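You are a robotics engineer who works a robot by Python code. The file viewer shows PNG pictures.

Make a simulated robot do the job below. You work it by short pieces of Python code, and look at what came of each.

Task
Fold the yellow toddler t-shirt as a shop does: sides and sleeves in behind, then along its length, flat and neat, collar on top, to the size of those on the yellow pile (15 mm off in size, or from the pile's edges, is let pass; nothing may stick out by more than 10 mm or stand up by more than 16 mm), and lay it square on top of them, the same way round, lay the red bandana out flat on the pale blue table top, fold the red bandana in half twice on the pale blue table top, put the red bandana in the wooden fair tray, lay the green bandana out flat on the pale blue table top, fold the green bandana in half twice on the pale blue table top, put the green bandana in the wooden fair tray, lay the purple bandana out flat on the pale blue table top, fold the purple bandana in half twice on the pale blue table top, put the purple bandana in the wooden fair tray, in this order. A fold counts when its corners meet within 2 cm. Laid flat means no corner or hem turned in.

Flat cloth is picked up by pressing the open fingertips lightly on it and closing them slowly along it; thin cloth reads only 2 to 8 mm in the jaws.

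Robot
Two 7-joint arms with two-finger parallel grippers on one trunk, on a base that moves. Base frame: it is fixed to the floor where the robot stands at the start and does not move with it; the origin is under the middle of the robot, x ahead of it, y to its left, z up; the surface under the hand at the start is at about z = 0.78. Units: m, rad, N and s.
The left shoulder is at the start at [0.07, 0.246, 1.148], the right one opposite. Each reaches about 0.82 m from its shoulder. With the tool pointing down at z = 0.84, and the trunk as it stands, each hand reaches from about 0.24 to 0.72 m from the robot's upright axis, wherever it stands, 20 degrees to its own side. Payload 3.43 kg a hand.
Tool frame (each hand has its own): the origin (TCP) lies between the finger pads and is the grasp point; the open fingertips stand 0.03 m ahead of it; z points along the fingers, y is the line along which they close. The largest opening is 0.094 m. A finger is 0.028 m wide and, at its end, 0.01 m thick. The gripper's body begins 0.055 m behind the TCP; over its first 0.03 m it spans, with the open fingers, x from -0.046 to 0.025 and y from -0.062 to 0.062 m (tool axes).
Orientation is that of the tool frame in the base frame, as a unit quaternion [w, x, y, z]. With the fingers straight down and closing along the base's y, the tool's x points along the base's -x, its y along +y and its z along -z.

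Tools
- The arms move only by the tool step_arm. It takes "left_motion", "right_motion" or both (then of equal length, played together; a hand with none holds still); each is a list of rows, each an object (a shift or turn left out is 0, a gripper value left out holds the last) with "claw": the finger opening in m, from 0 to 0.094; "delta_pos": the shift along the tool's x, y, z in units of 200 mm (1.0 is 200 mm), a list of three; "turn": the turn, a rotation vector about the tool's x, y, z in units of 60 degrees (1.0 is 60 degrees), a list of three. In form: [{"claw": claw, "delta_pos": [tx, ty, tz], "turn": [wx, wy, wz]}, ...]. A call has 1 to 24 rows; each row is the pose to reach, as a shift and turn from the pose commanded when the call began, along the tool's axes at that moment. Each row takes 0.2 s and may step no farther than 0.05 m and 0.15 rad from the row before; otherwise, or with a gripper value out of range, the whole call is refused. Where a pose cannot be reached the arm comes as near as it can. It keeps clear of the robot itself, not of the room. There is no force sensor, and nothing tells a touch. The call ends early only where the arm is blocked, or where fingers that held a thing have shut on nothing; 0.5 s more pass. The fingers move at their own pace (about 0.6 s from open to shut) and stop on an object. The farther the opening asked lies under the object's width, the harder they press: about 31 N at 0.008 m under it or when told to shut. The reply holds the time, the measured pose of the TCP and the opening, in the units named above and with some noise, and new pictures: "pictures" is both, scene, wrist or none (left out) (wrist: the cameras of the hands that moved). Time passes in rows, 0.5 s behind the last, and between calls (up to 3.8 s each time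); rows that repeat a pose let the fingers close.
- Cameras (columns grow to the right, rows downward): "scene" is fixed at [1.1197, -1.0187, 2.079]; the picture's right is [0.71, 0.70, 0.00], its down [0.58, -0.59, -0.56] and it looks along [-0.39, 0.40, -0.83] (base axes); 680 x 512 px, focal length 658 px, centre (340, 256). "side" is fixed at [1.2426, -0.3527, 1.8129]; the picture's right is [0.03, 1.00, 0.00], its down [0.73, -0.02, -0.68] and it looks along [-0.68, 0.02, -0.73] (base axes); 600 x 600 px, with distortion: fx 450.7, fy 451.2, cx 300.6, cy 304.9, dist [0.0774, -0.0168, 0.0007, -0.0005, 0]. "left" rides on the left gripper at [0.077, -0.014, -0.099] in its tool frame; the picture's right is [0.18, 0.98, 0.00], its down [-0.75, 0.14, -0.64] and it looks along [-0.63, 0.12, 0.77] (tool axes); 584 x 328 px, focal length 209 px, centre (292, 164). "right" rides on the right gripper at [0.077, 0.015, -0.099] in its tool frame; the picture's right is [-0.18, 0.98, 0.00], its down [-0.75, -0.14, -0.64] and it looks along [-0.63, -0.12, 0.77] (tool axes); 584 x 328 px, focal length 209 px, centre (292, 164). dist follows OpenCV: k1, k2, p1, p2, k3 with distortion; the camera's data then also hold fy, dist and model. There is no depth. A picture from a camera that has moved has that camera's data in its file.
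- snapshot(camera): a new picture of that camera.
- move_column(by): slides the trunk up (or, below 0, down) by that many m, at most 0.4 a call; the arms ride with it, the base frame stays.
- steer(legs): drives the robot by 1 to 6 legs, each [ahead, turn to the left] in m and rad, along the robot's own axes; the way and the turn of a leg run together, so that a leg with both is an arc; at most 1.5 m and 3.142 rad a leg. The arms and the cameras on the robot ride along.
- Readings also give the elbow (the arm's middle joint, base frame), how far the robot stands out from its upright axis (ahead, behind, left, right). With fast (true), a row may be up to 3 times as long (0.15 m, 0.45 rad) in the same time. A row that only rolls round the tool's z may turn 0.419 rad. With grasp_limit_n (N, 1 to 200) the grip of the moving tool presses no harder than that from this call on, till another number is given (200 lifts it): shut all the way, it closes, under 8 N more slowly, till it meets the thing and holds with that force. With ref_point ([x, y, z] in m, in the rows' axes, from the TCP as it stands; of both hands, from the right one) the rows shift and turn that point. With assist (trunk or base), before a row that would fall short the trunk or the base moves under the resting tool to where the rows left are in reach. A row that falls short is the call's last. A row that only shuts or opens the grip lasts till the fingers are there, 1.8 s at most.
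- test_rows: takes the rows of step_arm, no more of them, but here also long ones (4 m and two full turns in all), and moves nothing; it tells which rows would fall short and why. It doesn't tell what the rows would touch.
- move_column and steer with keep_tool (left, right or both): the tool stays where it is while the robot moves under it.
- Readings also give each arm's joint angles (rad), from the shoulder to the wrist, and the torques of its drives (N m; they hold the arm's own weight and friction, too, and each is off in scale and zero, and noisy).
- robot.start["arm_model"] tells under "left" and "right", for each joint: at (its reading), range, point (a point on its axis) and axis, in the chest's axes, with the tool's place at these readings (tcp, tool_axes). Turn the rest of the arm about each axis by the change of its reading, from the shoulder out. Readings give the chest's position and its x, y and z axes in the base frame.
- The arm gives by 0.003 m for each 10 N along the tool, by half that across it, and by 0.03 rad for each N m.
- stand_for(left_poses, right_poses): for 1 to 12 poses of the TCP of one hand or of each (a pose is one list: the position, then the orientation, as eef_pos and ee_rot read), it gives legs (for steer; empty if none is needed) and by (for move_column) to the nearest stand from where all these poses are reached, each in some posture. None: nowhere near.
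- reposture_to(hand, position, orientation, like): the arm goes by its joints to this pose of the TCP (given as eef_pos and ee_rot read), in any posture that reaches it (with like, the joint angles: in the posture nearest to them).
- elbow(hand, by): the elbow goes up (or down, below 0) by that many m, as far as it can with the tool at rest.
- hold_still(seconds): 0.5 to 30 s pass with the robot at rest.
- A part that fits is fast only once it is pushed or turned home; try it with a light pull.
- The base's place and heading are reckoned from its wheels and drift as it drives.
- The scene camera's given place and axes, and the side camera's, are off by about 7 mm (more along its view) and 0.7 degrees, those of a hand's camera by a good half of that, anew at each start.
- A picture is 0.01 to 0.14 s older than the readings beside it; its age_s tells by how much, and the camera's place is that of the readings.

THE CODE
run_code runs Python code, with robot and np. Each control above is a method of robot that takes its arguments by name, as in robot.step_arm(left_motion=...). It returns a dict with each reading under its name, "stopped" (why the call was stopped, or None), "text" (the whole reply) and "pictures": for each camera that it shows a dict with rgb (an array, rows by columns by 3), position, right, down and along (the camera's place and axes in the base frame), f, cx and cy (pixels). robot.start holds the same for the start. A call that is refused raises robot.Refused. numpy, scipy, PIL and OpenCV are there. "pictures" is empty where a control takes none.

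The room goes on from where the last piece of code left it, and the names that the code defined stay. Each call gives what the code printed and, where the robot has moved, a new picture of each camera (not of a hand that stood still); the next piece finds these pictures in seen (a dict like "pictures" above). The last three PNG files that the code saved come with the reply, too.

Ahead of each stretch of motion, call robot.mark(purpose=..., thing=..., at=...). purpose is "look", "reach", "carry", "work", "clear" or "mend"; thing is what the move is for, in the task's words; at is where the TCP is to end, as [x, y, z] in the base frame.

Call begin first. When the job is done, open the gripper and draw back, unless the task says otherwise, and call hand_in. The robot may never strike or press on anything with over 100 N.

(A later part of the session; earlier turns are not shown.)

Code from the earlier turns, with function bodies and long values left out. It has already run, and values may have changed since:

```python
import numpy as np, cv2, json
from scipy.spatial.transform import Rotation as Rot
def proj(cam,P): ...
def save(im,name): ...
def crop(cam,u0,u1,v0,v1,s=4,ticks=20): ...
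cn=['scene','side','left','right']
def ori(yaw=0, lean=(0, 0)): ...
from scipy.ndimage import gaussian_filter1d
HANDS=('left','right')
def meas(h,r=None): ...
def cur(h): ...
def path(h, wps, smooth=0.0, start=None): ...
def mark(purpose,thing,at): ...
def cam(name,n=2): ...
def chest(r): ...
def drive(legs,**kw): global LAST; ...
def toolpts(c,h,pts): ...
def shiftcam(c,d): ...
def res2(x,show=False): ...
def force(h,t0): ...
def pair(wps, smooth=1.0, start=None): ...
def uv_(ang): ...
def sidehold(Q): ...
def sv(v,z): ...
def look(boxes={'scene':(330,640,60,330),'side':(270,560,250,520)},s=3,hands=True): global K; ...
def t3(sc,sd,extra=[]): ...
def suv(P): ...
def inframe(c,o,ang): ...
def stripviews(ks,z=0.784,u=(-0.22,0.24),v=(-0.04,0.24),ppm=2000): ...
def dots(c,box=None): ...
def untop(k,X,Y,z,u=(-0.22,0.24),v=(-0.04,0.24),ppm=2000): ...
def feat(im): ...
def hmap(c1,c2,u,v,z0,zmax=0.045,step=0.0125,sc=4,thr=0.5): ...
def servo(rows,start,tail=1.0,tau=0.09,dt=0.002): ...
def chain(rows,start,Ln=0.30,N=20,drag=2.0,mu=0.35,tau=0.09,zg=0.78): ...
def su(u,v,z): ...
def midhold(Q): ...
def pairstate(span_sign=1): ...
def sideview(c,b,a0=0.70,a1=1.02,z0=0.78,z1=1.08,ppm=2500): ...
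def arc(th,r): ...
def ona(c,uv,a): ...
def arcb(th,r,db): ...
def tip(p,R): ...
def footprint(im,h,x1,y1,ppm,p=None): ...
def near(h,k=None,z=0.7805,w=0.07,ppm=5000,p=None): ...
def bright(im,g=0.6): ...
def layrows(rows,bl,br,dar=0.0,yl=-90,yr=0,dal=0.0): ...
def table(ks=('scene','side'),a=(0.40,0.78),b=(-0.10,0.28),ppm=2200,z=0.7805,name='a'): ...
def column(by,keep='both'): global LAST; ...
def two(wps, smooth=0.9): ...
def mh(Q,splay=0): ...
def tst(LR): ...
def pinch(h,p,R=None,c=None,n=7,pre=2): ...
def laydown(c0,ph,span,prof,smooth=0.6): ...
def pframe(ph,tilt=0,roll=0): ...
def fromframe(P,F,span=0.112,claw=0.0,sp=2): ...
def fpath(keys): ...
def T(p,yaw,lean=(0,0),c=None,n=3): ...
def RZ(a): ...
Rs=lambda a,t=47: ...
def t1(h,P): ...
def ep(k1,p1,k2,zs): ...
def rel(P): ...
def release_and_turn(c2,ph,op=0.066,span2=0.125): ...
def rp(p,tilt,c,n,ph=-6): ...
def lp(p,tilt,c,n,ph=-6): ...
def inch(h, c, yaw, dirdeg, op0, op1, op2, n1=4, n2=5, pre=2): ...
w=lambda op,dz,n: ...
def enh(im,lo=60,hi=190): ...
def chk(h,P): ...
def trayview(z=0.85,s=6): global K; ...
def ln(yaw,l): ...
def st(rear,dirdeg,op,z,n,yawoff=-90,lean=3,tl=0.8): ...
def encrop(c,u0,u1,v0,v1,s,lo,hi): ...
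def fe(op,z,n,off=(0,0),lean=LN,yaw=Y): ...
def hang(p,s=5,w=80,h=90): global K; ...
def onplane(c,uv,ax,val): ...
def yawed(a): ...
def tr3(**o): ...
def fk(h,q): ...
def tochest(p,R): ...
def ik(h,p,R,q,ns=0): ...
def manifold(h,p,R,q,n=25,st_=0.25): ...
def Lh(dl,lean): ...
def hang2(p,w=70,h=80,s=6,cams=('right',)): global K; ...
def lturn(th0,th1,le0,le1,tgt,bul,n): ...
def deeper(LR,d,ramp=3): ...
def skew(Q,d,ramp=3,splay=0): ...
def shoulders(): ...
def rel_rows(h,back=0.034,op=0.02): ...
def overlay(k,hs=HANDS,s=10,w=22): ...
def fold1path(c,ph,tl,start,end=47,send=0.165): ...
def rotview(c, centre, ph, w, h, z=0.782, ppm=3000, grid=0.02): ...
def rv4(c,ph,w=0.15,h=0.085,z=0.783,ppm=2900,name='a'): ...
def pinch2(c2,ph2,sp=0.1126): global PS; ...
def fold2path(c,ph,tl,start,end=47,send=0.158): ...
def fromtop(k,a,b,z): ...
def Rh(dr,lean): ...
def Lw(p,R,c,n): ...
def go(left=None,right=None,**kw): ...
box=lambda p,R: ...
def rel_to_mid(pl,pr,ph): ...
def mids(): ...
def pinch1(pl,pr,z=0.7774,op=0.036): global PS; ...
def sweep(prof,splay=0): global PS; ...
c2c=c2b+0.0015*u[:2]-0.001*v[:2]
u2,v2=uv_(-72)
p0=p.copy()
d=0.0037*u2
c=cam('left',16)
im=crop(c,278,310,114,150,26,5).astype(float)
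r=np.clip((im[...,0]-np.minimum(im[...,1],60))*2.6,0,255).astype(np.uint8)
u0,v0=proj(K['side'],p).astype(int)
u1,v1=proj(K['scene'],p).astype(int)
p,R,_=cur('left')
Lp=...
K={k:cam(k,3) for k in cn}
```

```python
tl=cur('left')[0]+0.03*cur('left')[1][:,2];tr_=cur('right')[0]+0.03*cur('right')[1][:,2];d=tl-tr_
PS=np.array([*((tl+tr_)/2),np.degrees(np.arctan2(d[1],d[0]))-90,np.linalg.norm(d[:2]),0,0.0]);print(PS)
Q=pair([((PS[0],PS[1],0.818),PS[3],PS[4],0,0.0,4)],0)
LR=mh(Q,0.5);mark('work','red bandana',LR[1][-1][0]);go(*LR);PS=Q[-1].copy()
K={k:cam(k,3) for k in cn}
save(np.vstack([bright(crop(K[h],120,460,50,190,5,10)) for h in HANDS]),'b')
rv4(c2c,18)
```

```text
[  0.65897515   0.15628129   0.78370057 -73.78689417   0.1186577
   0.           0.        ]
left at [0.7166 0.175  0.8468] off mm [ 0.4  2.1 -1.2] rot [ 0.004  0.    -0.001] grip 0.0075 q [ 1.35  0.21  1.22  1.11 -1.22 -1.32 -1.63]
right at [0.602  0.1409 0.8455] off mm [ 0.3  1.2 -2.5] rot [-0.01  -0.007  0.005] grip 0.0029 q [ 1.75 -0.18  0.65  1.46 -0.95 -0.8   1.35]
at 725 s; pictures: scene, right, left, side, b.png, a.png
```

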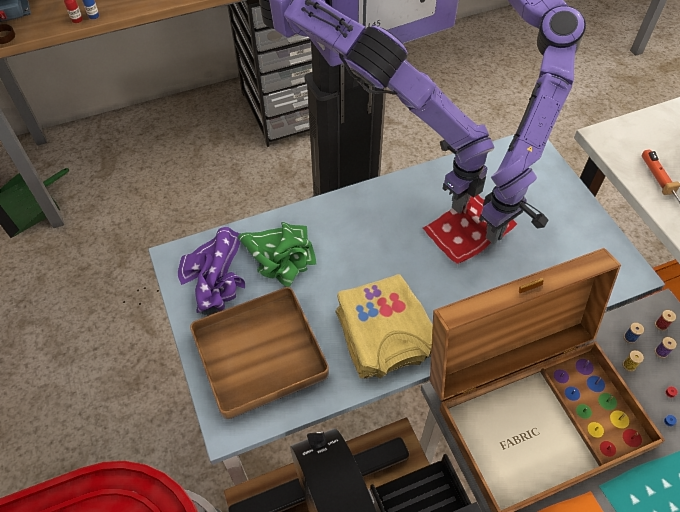

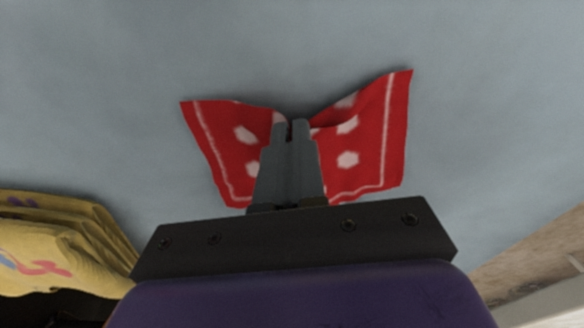

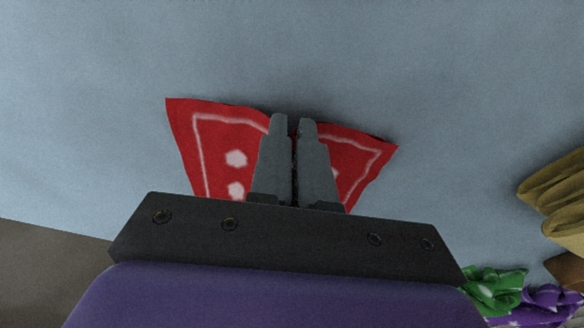

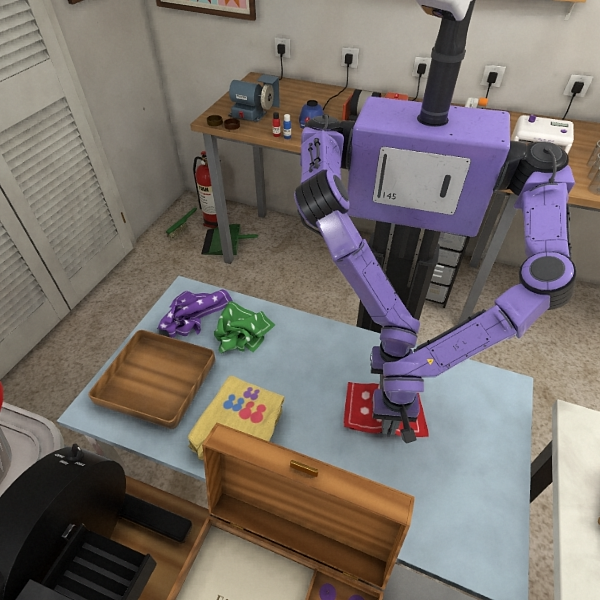

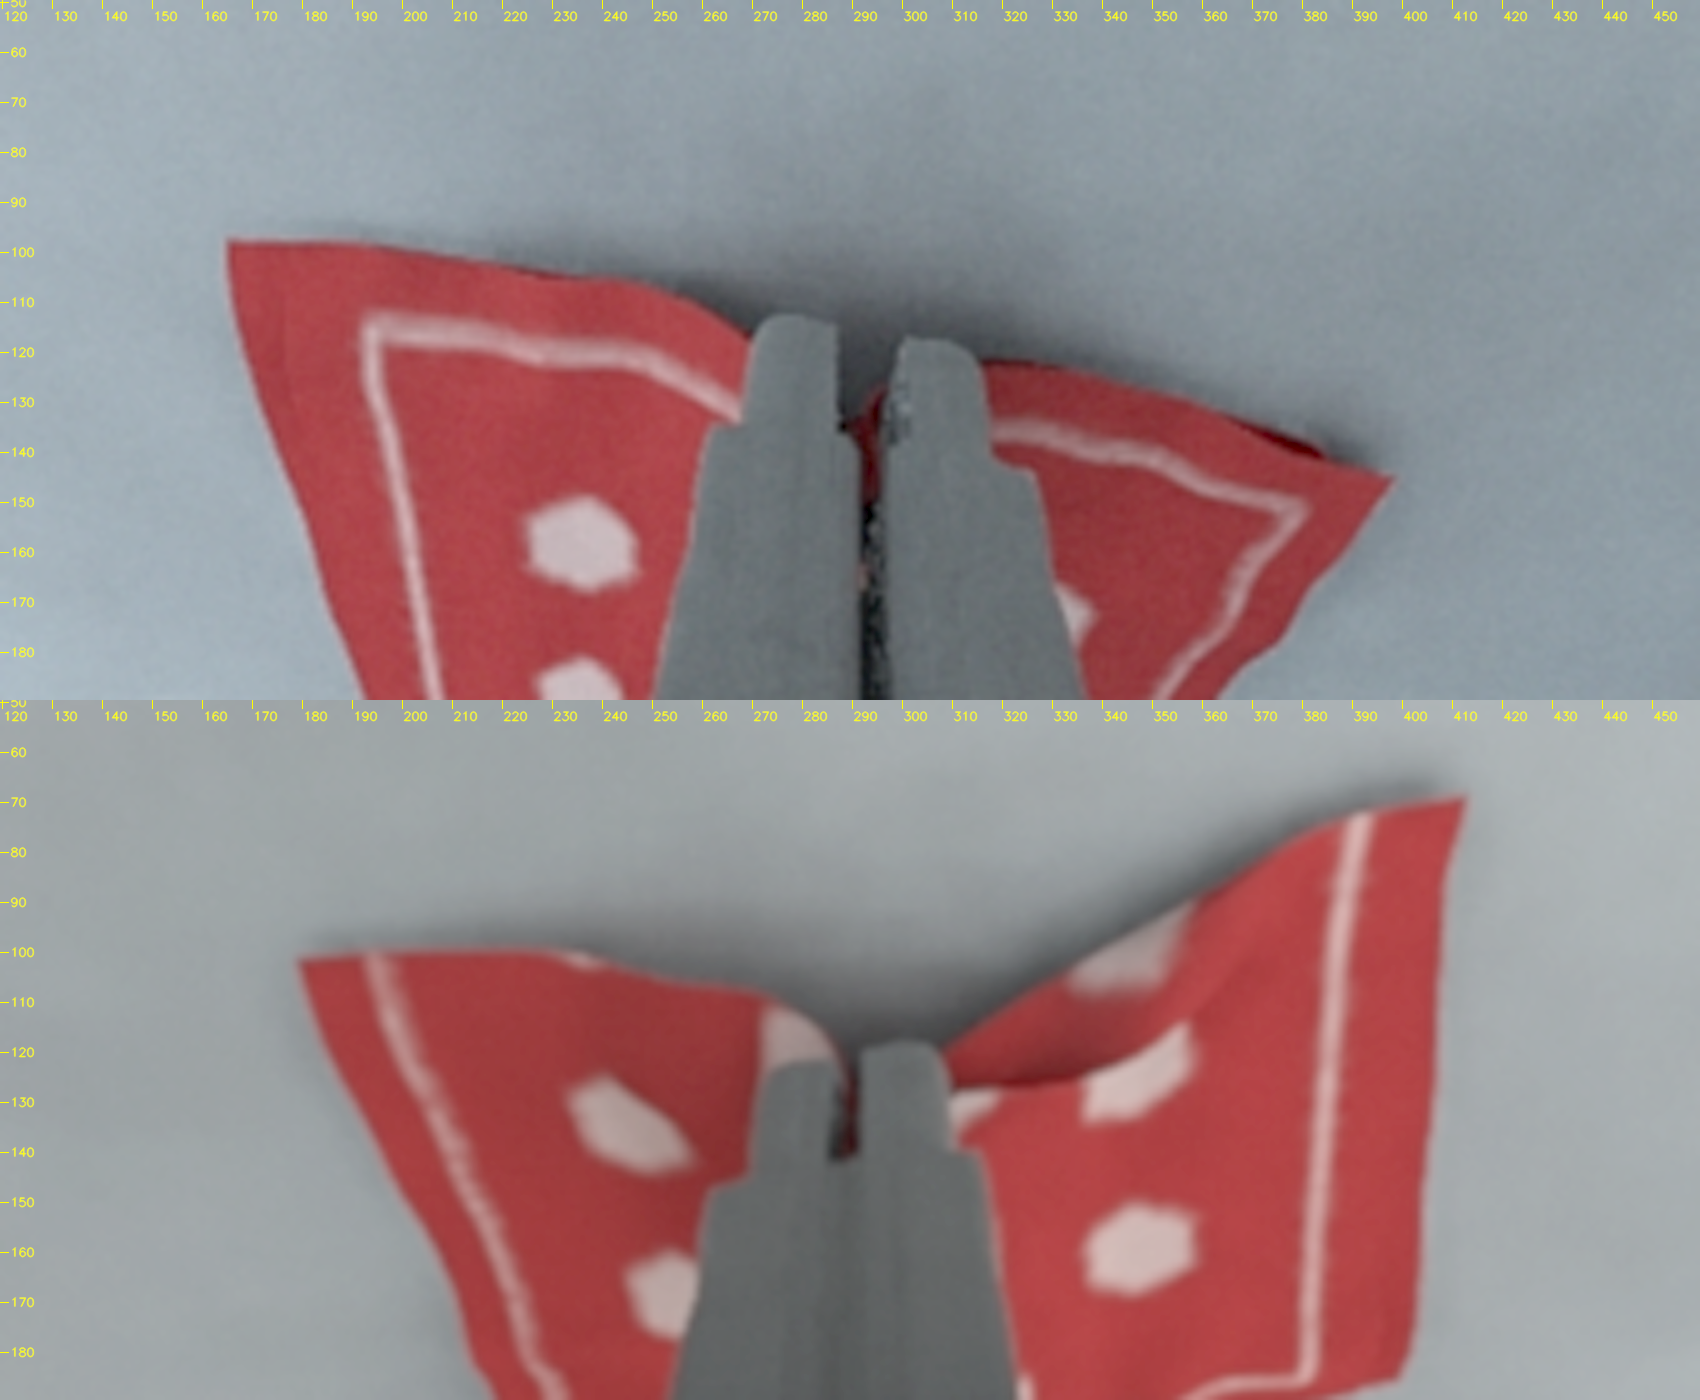

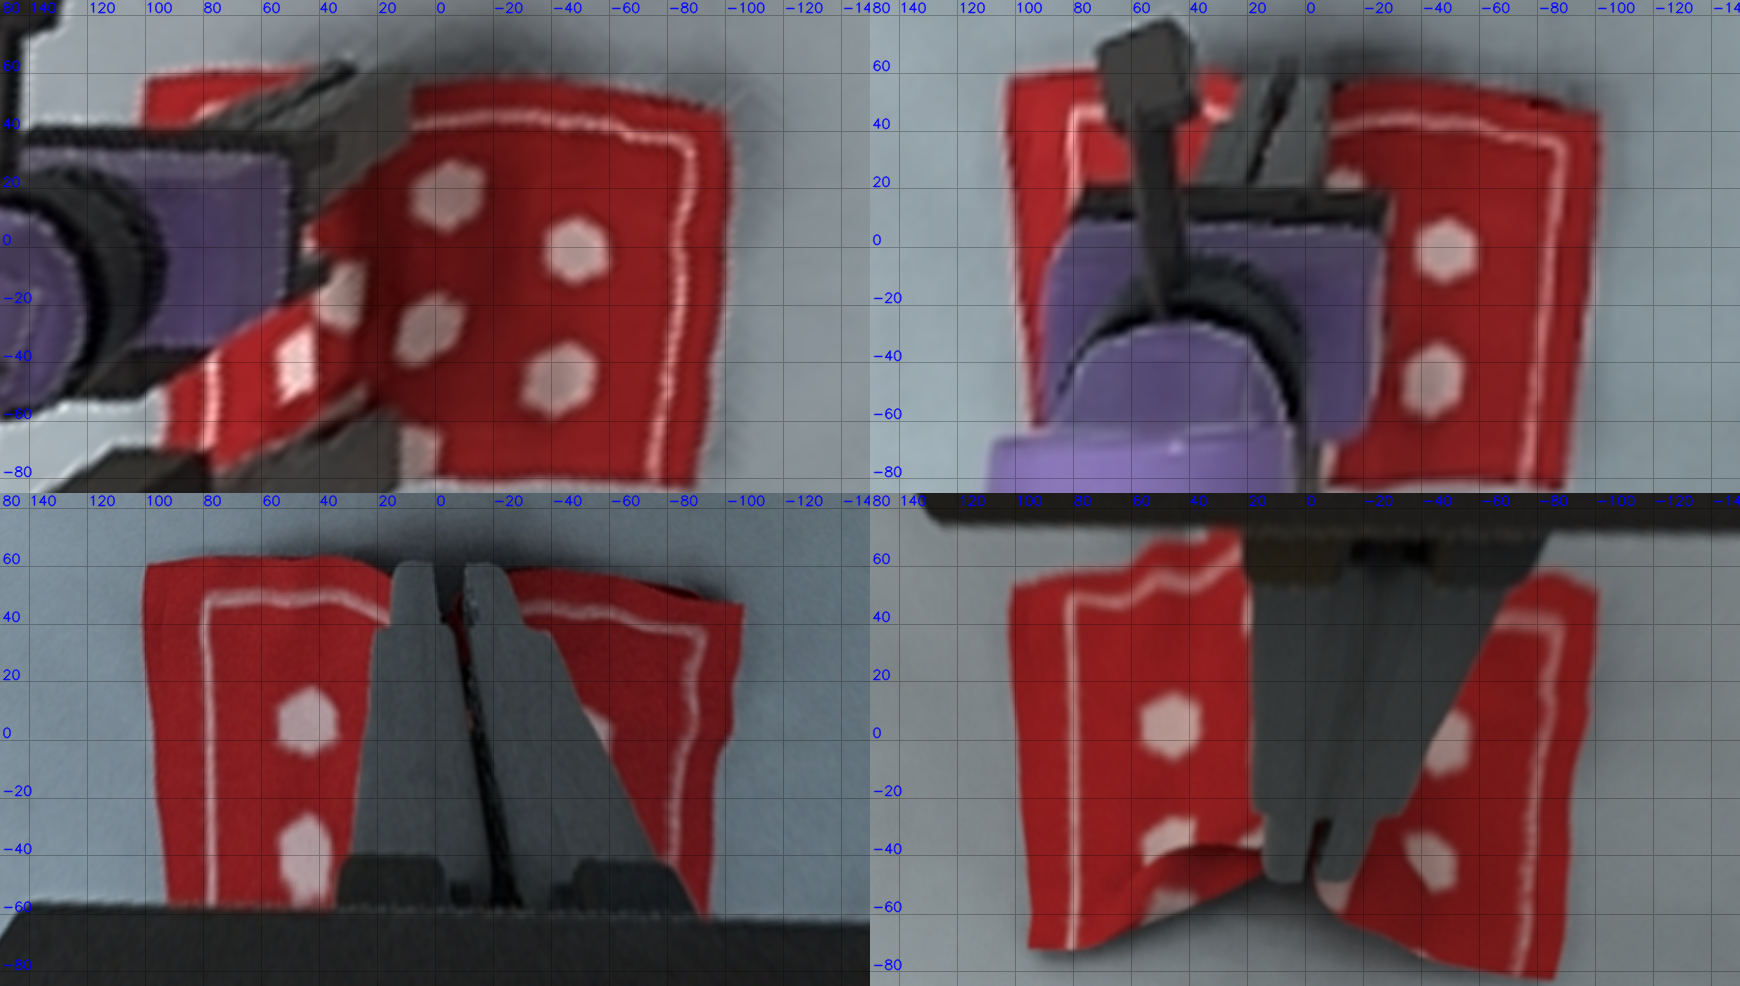

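```python
Q=pair([((PS[0],PS[1],0.862),PS[3],PS[4],0,0.0,4)],0)
LR=mh(Q,0.5);go(*LR);PS=Q[-1].copy()
K={k:cam(k,3) for k in cn}
save(np.vstack([bright(crop(K[h],150,430,50,200,5,10)) for h in HANDS]),'b')
p=np.array([0.66,0.158,0.81]);u0,v0=proj(K['side'],p).astype(int);u1,v1=proj(K['scene'],p).astype(int)
save(np.hstack([bright(crop(K['side'],u0-45,u0+45,v0-45,v0+45,9,10)),bright(crop(K['scene'],u1-45,u1+45,v1-45,v1+45,9,10))]),'a')
```

```text
left at [0.7168 0.1744 0.8909] off mm [ 0.6  1.5 -1.1] rot [0.004 0.001 0.001] grip 0.0075 q [ 1.42  0.26  1.24  1.21 -1.18 -1.4  -1.56]
right at [0.6024 0.141  0.8896] off mm [ 0.6  1.4 -2.4] rot [-0.01  -0.007  0.005] grip 0.0029 q [ 1.85 -0.13  0.72  1.55 -0.91 -0.86  1.37]
at 727 s; pictures: scene, right, left, side, b.png, a.png
```

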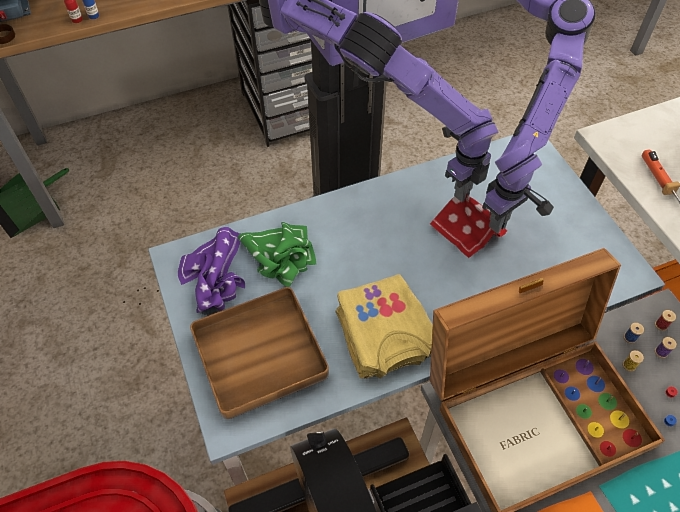

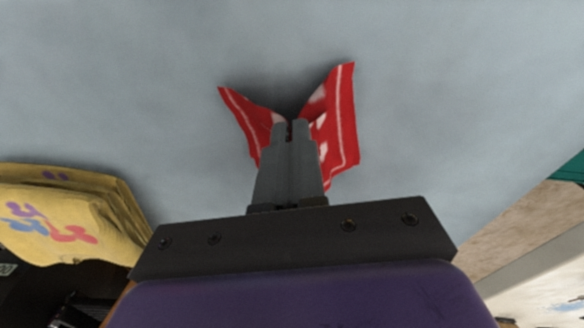

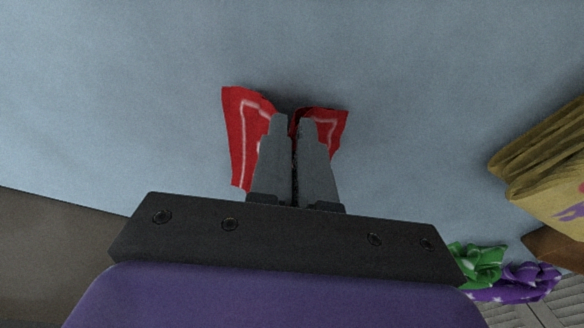

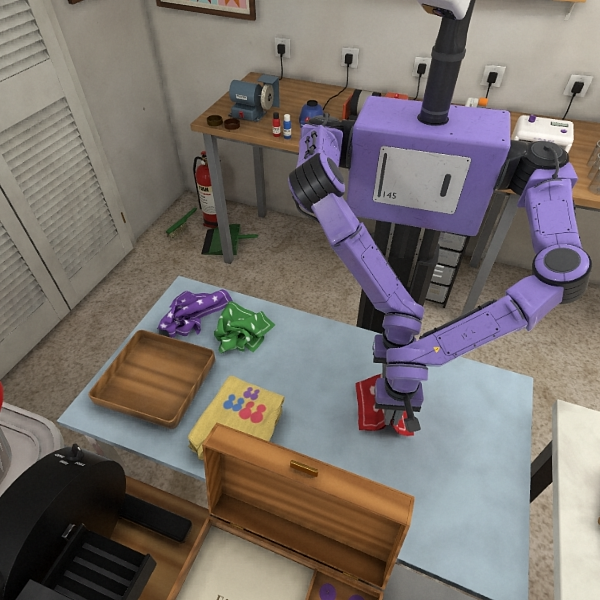

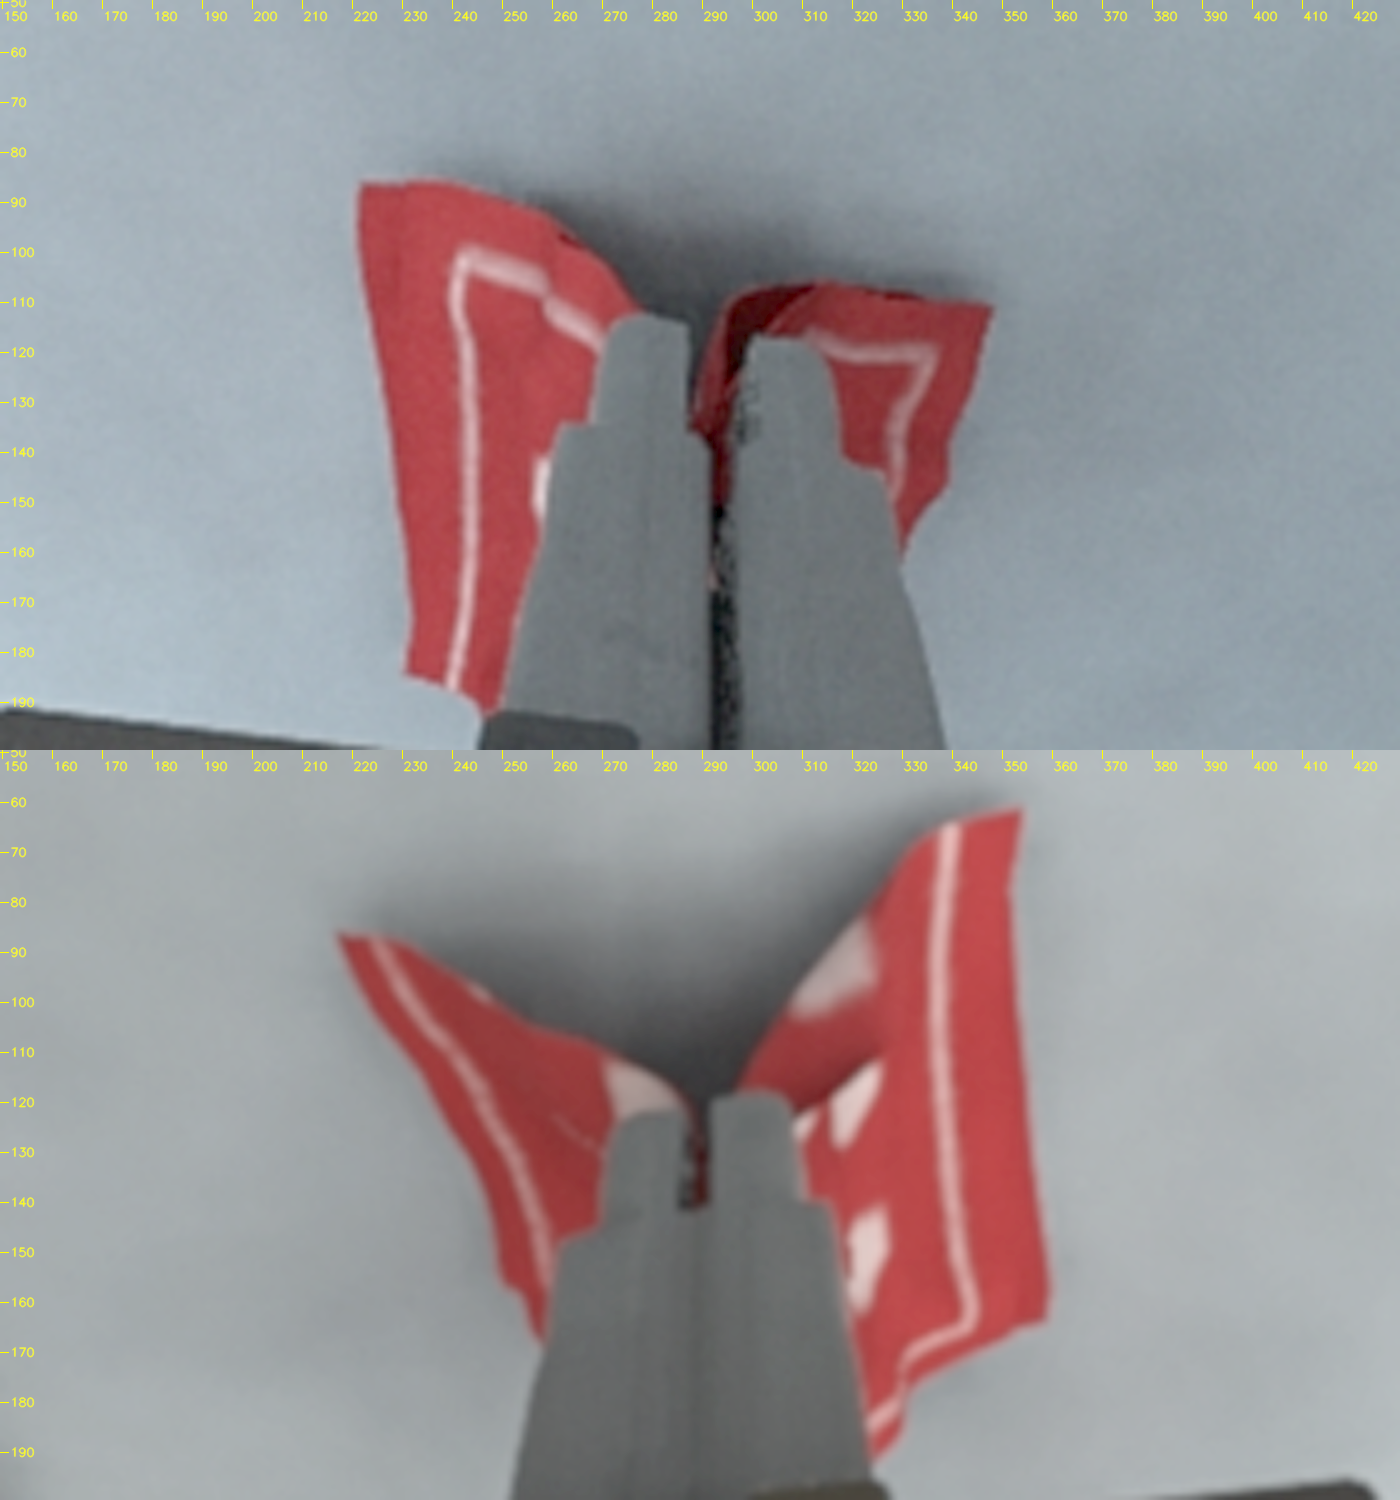

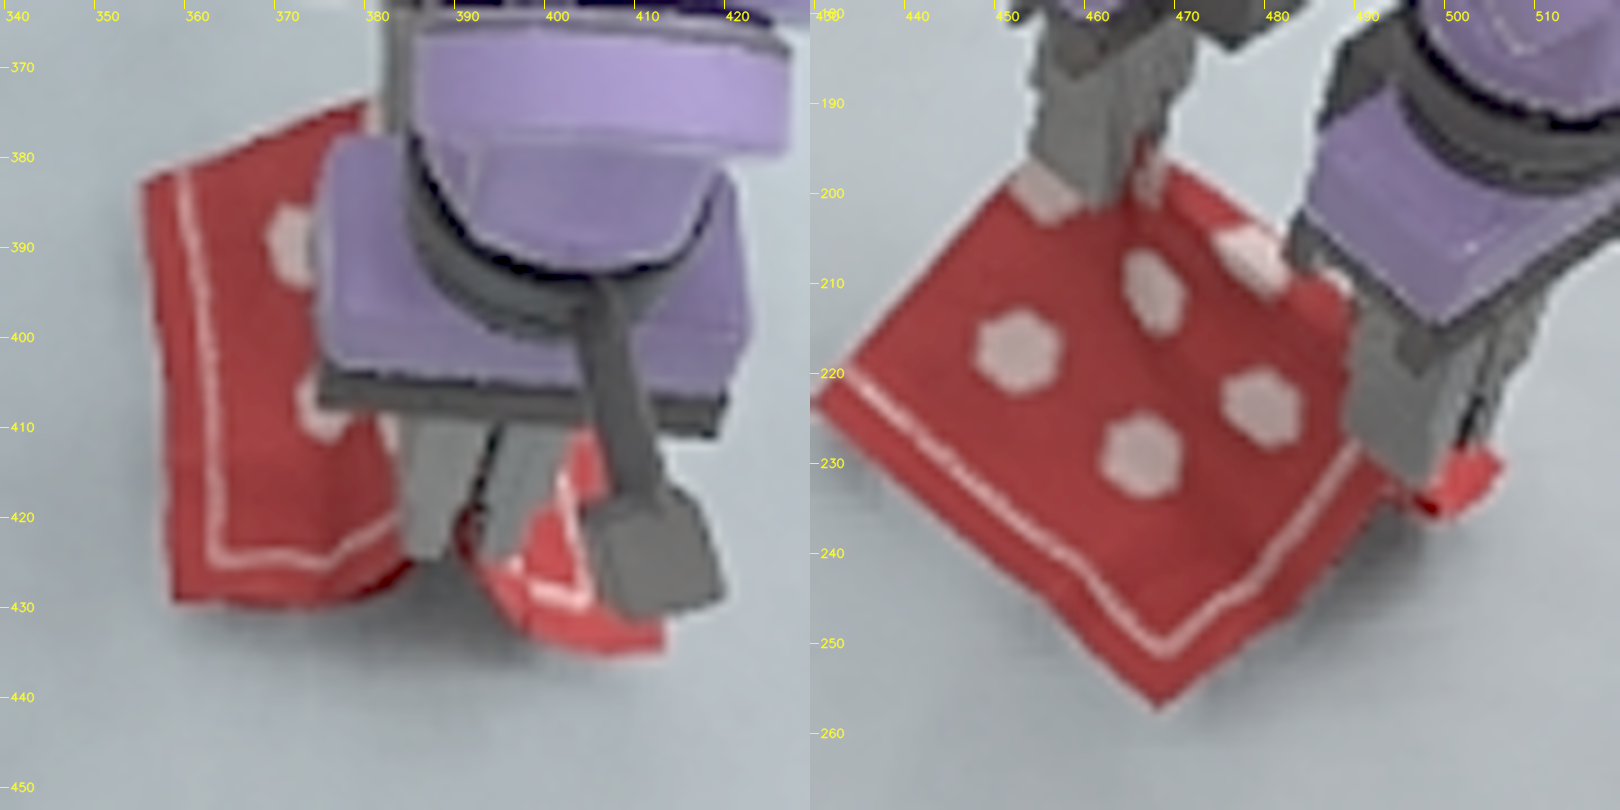

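```python
p0=PS[:2].copy();c=np.array([0.755,0.09]);a0=PS[3];sp=PS[4]
Qa=pair([((*(p0+0.05*(c-p0)),0.89),a0+0.06*(0-a0),sp,0,0,2),((*(p0+0.45*(c-p0)),0.912),a0+0.55*(0-a0),sp,10,0,5),((*(p0+0.8*(c-p0)),0.912),a0+0.9*(0-a0),sp,33,0,5),((*c,0.905),0,sp,55,0,4)],0.8)
LR=mh(Qa,0.5);mark('work','red bandana',LR[1][-1][0]);go(*LR);PS=Qa[-1].copy()
robot.hold_still(seconds=0.5)
hang2([0.755,0.09,0.86],w=55,h=55,s=7,cams=('right','left'))
```

```text
left at [0.7316 0.1513 0.9205] off mm [ 1.2  1.7 -1.7] rot [ 0.006 -0.001 -0.006] grip 0.0023 q [ 1.4   0.37  1.09  1.71 -2.55 -1.33  0.7 ]
right at [0.7308 0.0326 0.9203] off mm [ 0.4  2.2 -1.9] rot [-0.003 -0.005  0.004] grip 0.0029 q [ 1.89 -0.01  0.48  1.81 -2.3  -1.21  1.36]
at 731 s; pictures: scene, right, left, side, a.png, b.png
```

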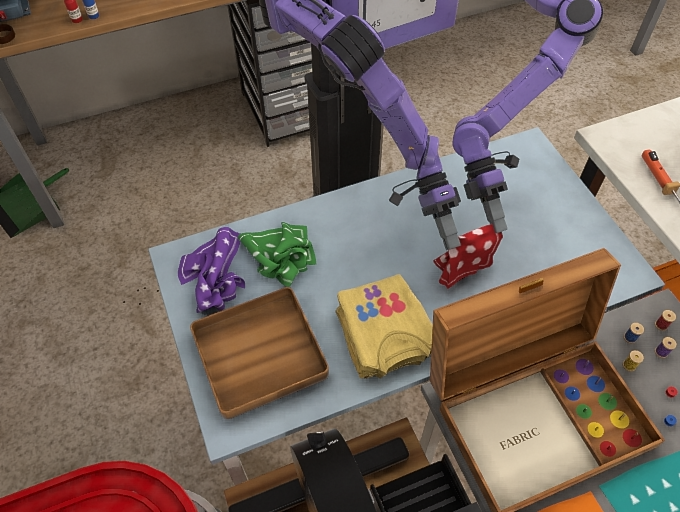

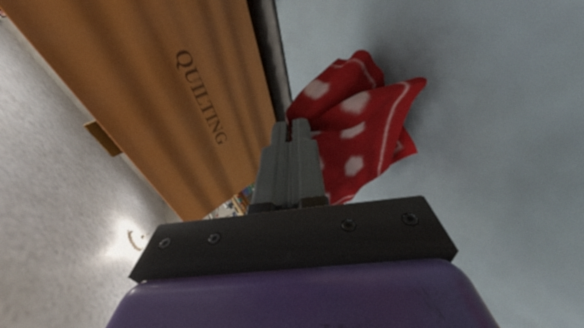

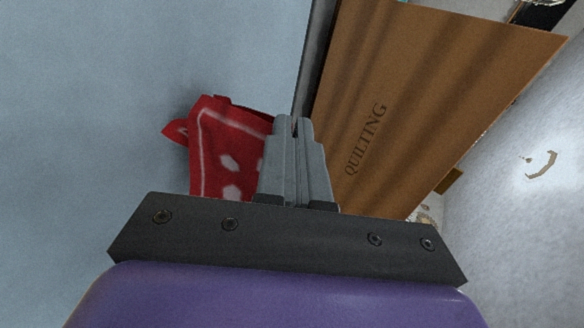

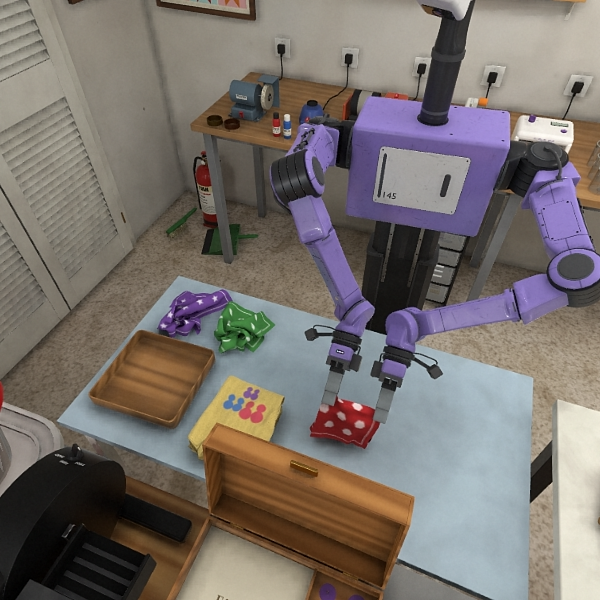

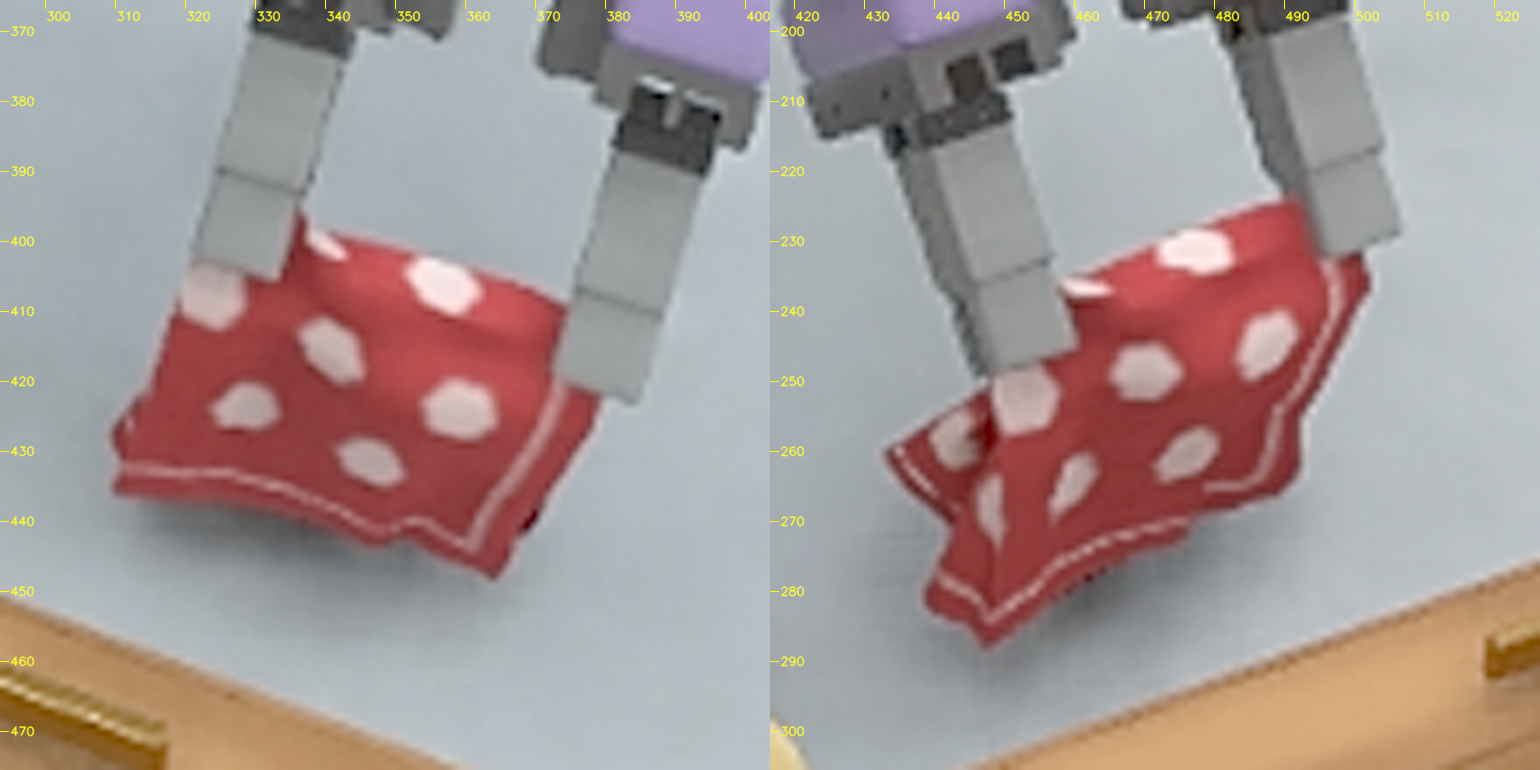

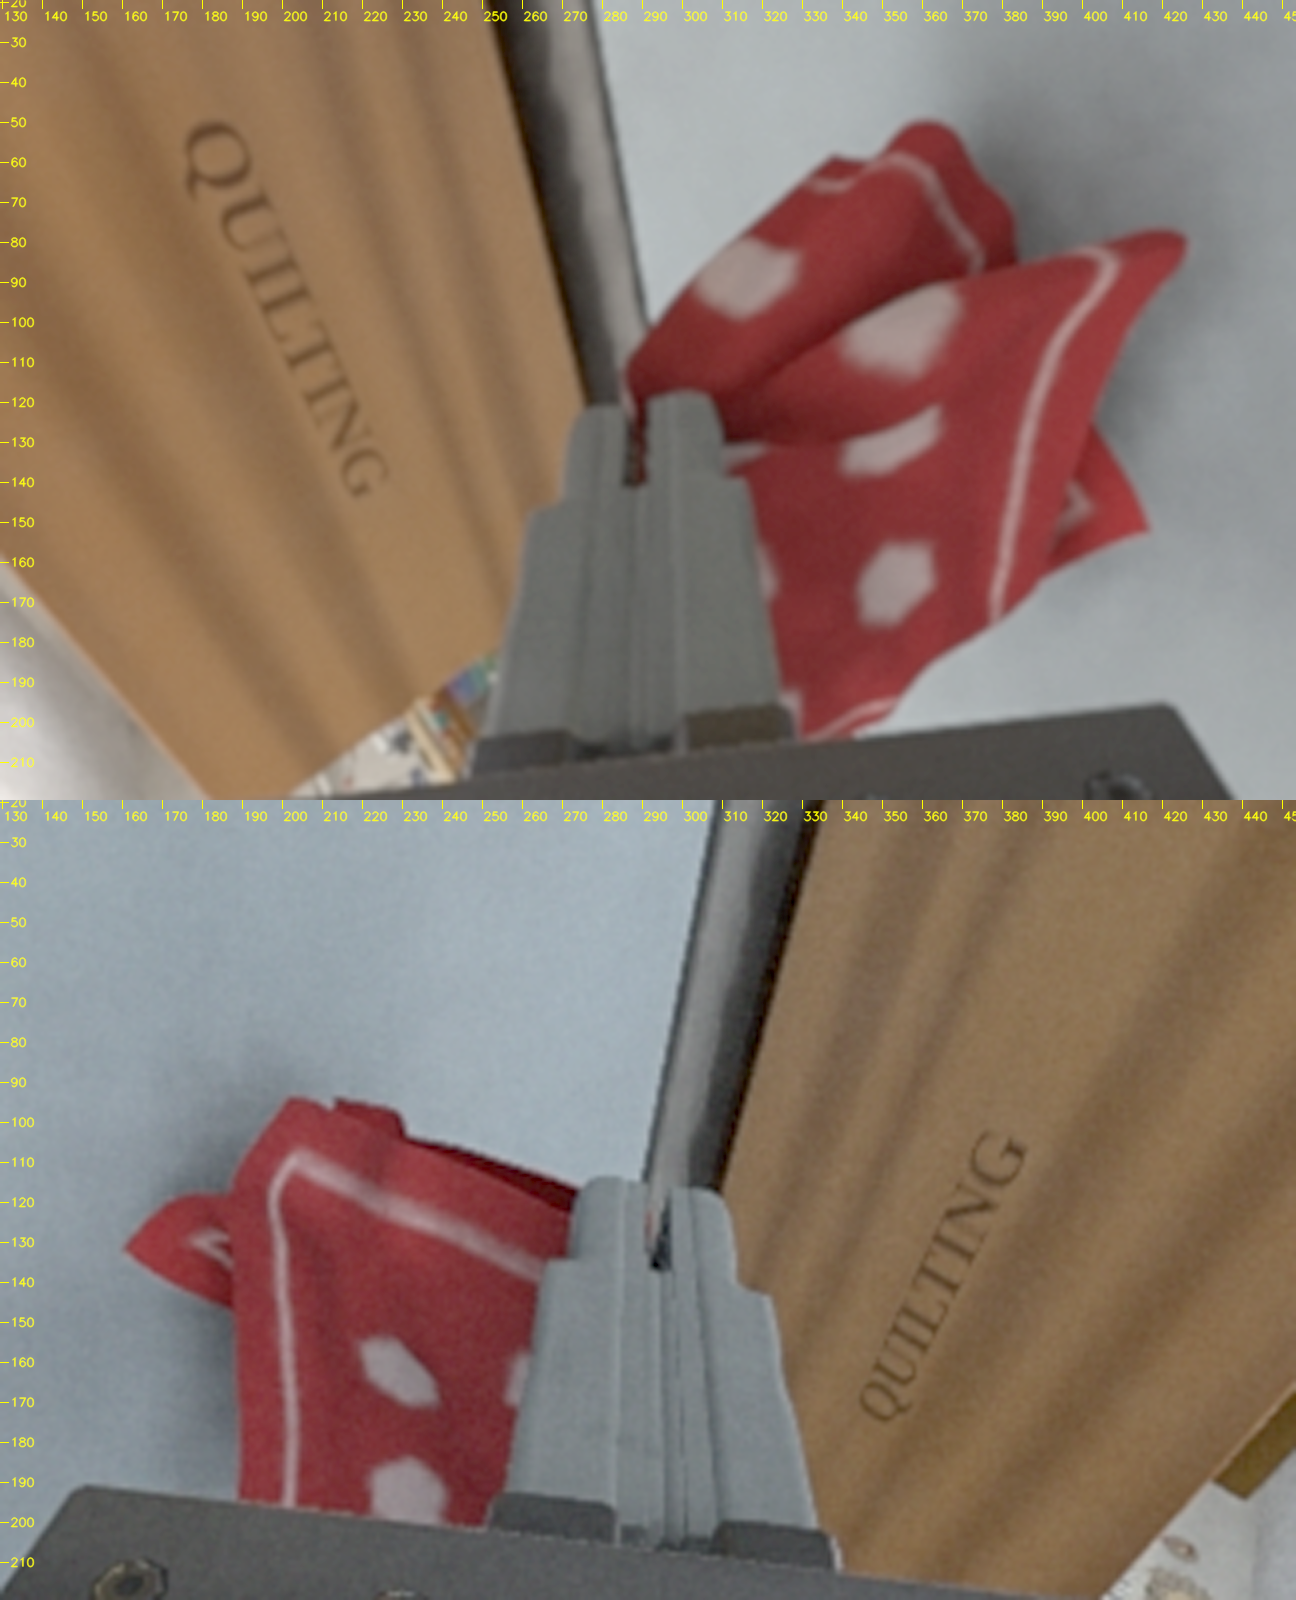

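```python
def sloped(pr,ph,sig,tl,sp,cl=0.0,cr=0.0):
    u,v=uv_(ph);S=Rot.from_rotvec(-u*np.radians(sig)).as_matrix();Tl=Rot.from_rotvec(-v*np.radians(tl)).as_matrix()
    Rl=S@Tl@ori(ph-90);Rr=S@Tl@ori(ph+90);pr=np.array(pr,float);pl=pr+S@v*sp
    return (tip(pl,Rl),Rl,cl),(tip(pr,Rr),Rr,cr)
def slpath(keys,smooth=0.8):
    s=np.array(keys[0][:-1],float);Q=[s]
    for k in keys[1:]:
        e=np.array(k[:-1],float)
        for t in np.arange(1,k[-1]+1)/k[-1]:Q.append(s+(e-s)*t)
        s=e
    Q=np.array(Q);k=min(int(3*smooth)+1,len(Q)-1);E=np.vstack([2*Q[0]-Q[k:0:-1],Q,2*Q[-1]-Q[-2:-k-2:-1]]);Q=gaussian_filter1d(E,smooth,axis=0,truncate=3.0)[k:-k]
    o=[sloped(q[:3],*q[3:7]) for q in Q[1:]];return [a for a,b in o],[b for a,b in o]
sp=PS[4];pr0=np.array([0.755,0.09-sp/2,0.905])
for ph,sig,pr in[(0,50,(0.70,0.03,1.02)),(30,50,(0.72,0.05,1.02)),(50,55,(0.74,0.07,1.02))]:
    LR=slpath([(*pr0,0,0,55,sp,0),(0.745,0.035,0.96,0.15*ph,8,35,sp,4),(*pr,ph,sig,5,sp,10)])
    print(ph,chk('left',LR[0]),chk('right',LR[1]),np.round(LR[0][-1][0],3),np.round(LR[0][-1][1][:,2],2),tst(LR)[:250])
```

```text
0 [0.012 0.094] [0.016 0.096] [0.697 0.129 0.948] [ 0.09 -0.76 -0.64] every row is in reach
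30 [0.012 0.096] [0.016 0.097] [0.668 0.135 0.948] [ 0.46 -0.62 -0.64] every row is in reach
50 [0.013 0.113] [0.016 0.113] [0.667 0.127 0.94 ] [ 0.68 -0.46 -0.57] every row is in reach
at 731 s; pictures: scene, side
```

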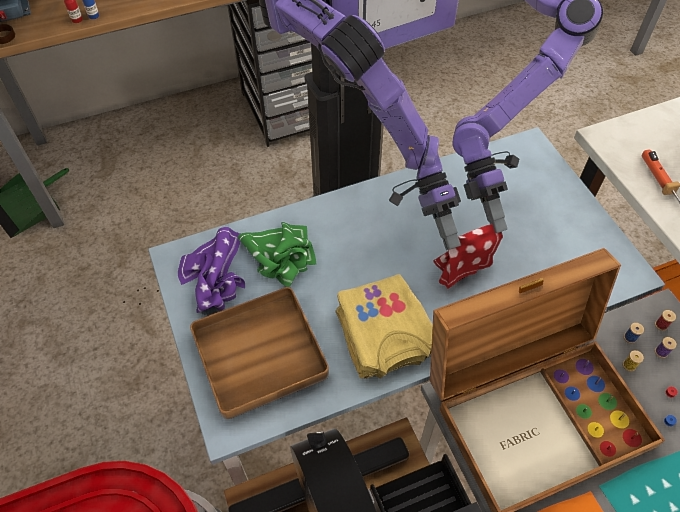

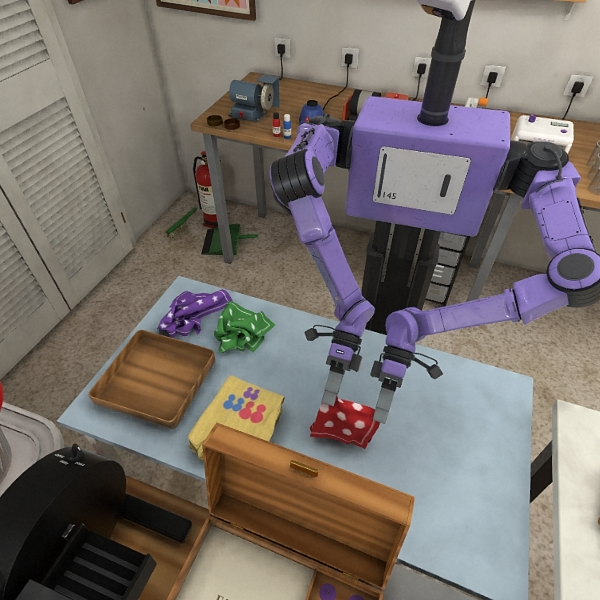

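```python
SL=(0.70,0.04,1.02,8,55,3,sp)
LR=slpath([(*pr0,0,0,55,sp,0),(0.745,0.035,0.96,1,8,35,sp,4),(*SL,10)])
mark('mend','red bandana',LR[1][-1][0]);go(*LR)
robot.hold_still(seconds=0.8)
hang2([0.70,0.04,0.93],w=55,h=55,s=7,cams=('right','left'))
```

```text
left at [0.6858 0.1327 0.9387] off mm [ 0.3  1.2 -1.3] rot [ 0.001  0.005 -0.002] grip 0.0023 q [ 1.11  0.7   1.57  1.59 -0.92 -0.65 -0.94]
right at [0.6952 0.0664 1.0353] off mm [ 0.2  2.3 -1.9] rot [-0.003 -0.008  0.003] grip 0.0029 q [ 1.88 -0.35  0.7   1.1  -0.5  -2.2   0.26]
at 737 s; pictures: scene, right, left, side, a.png, b.png
```

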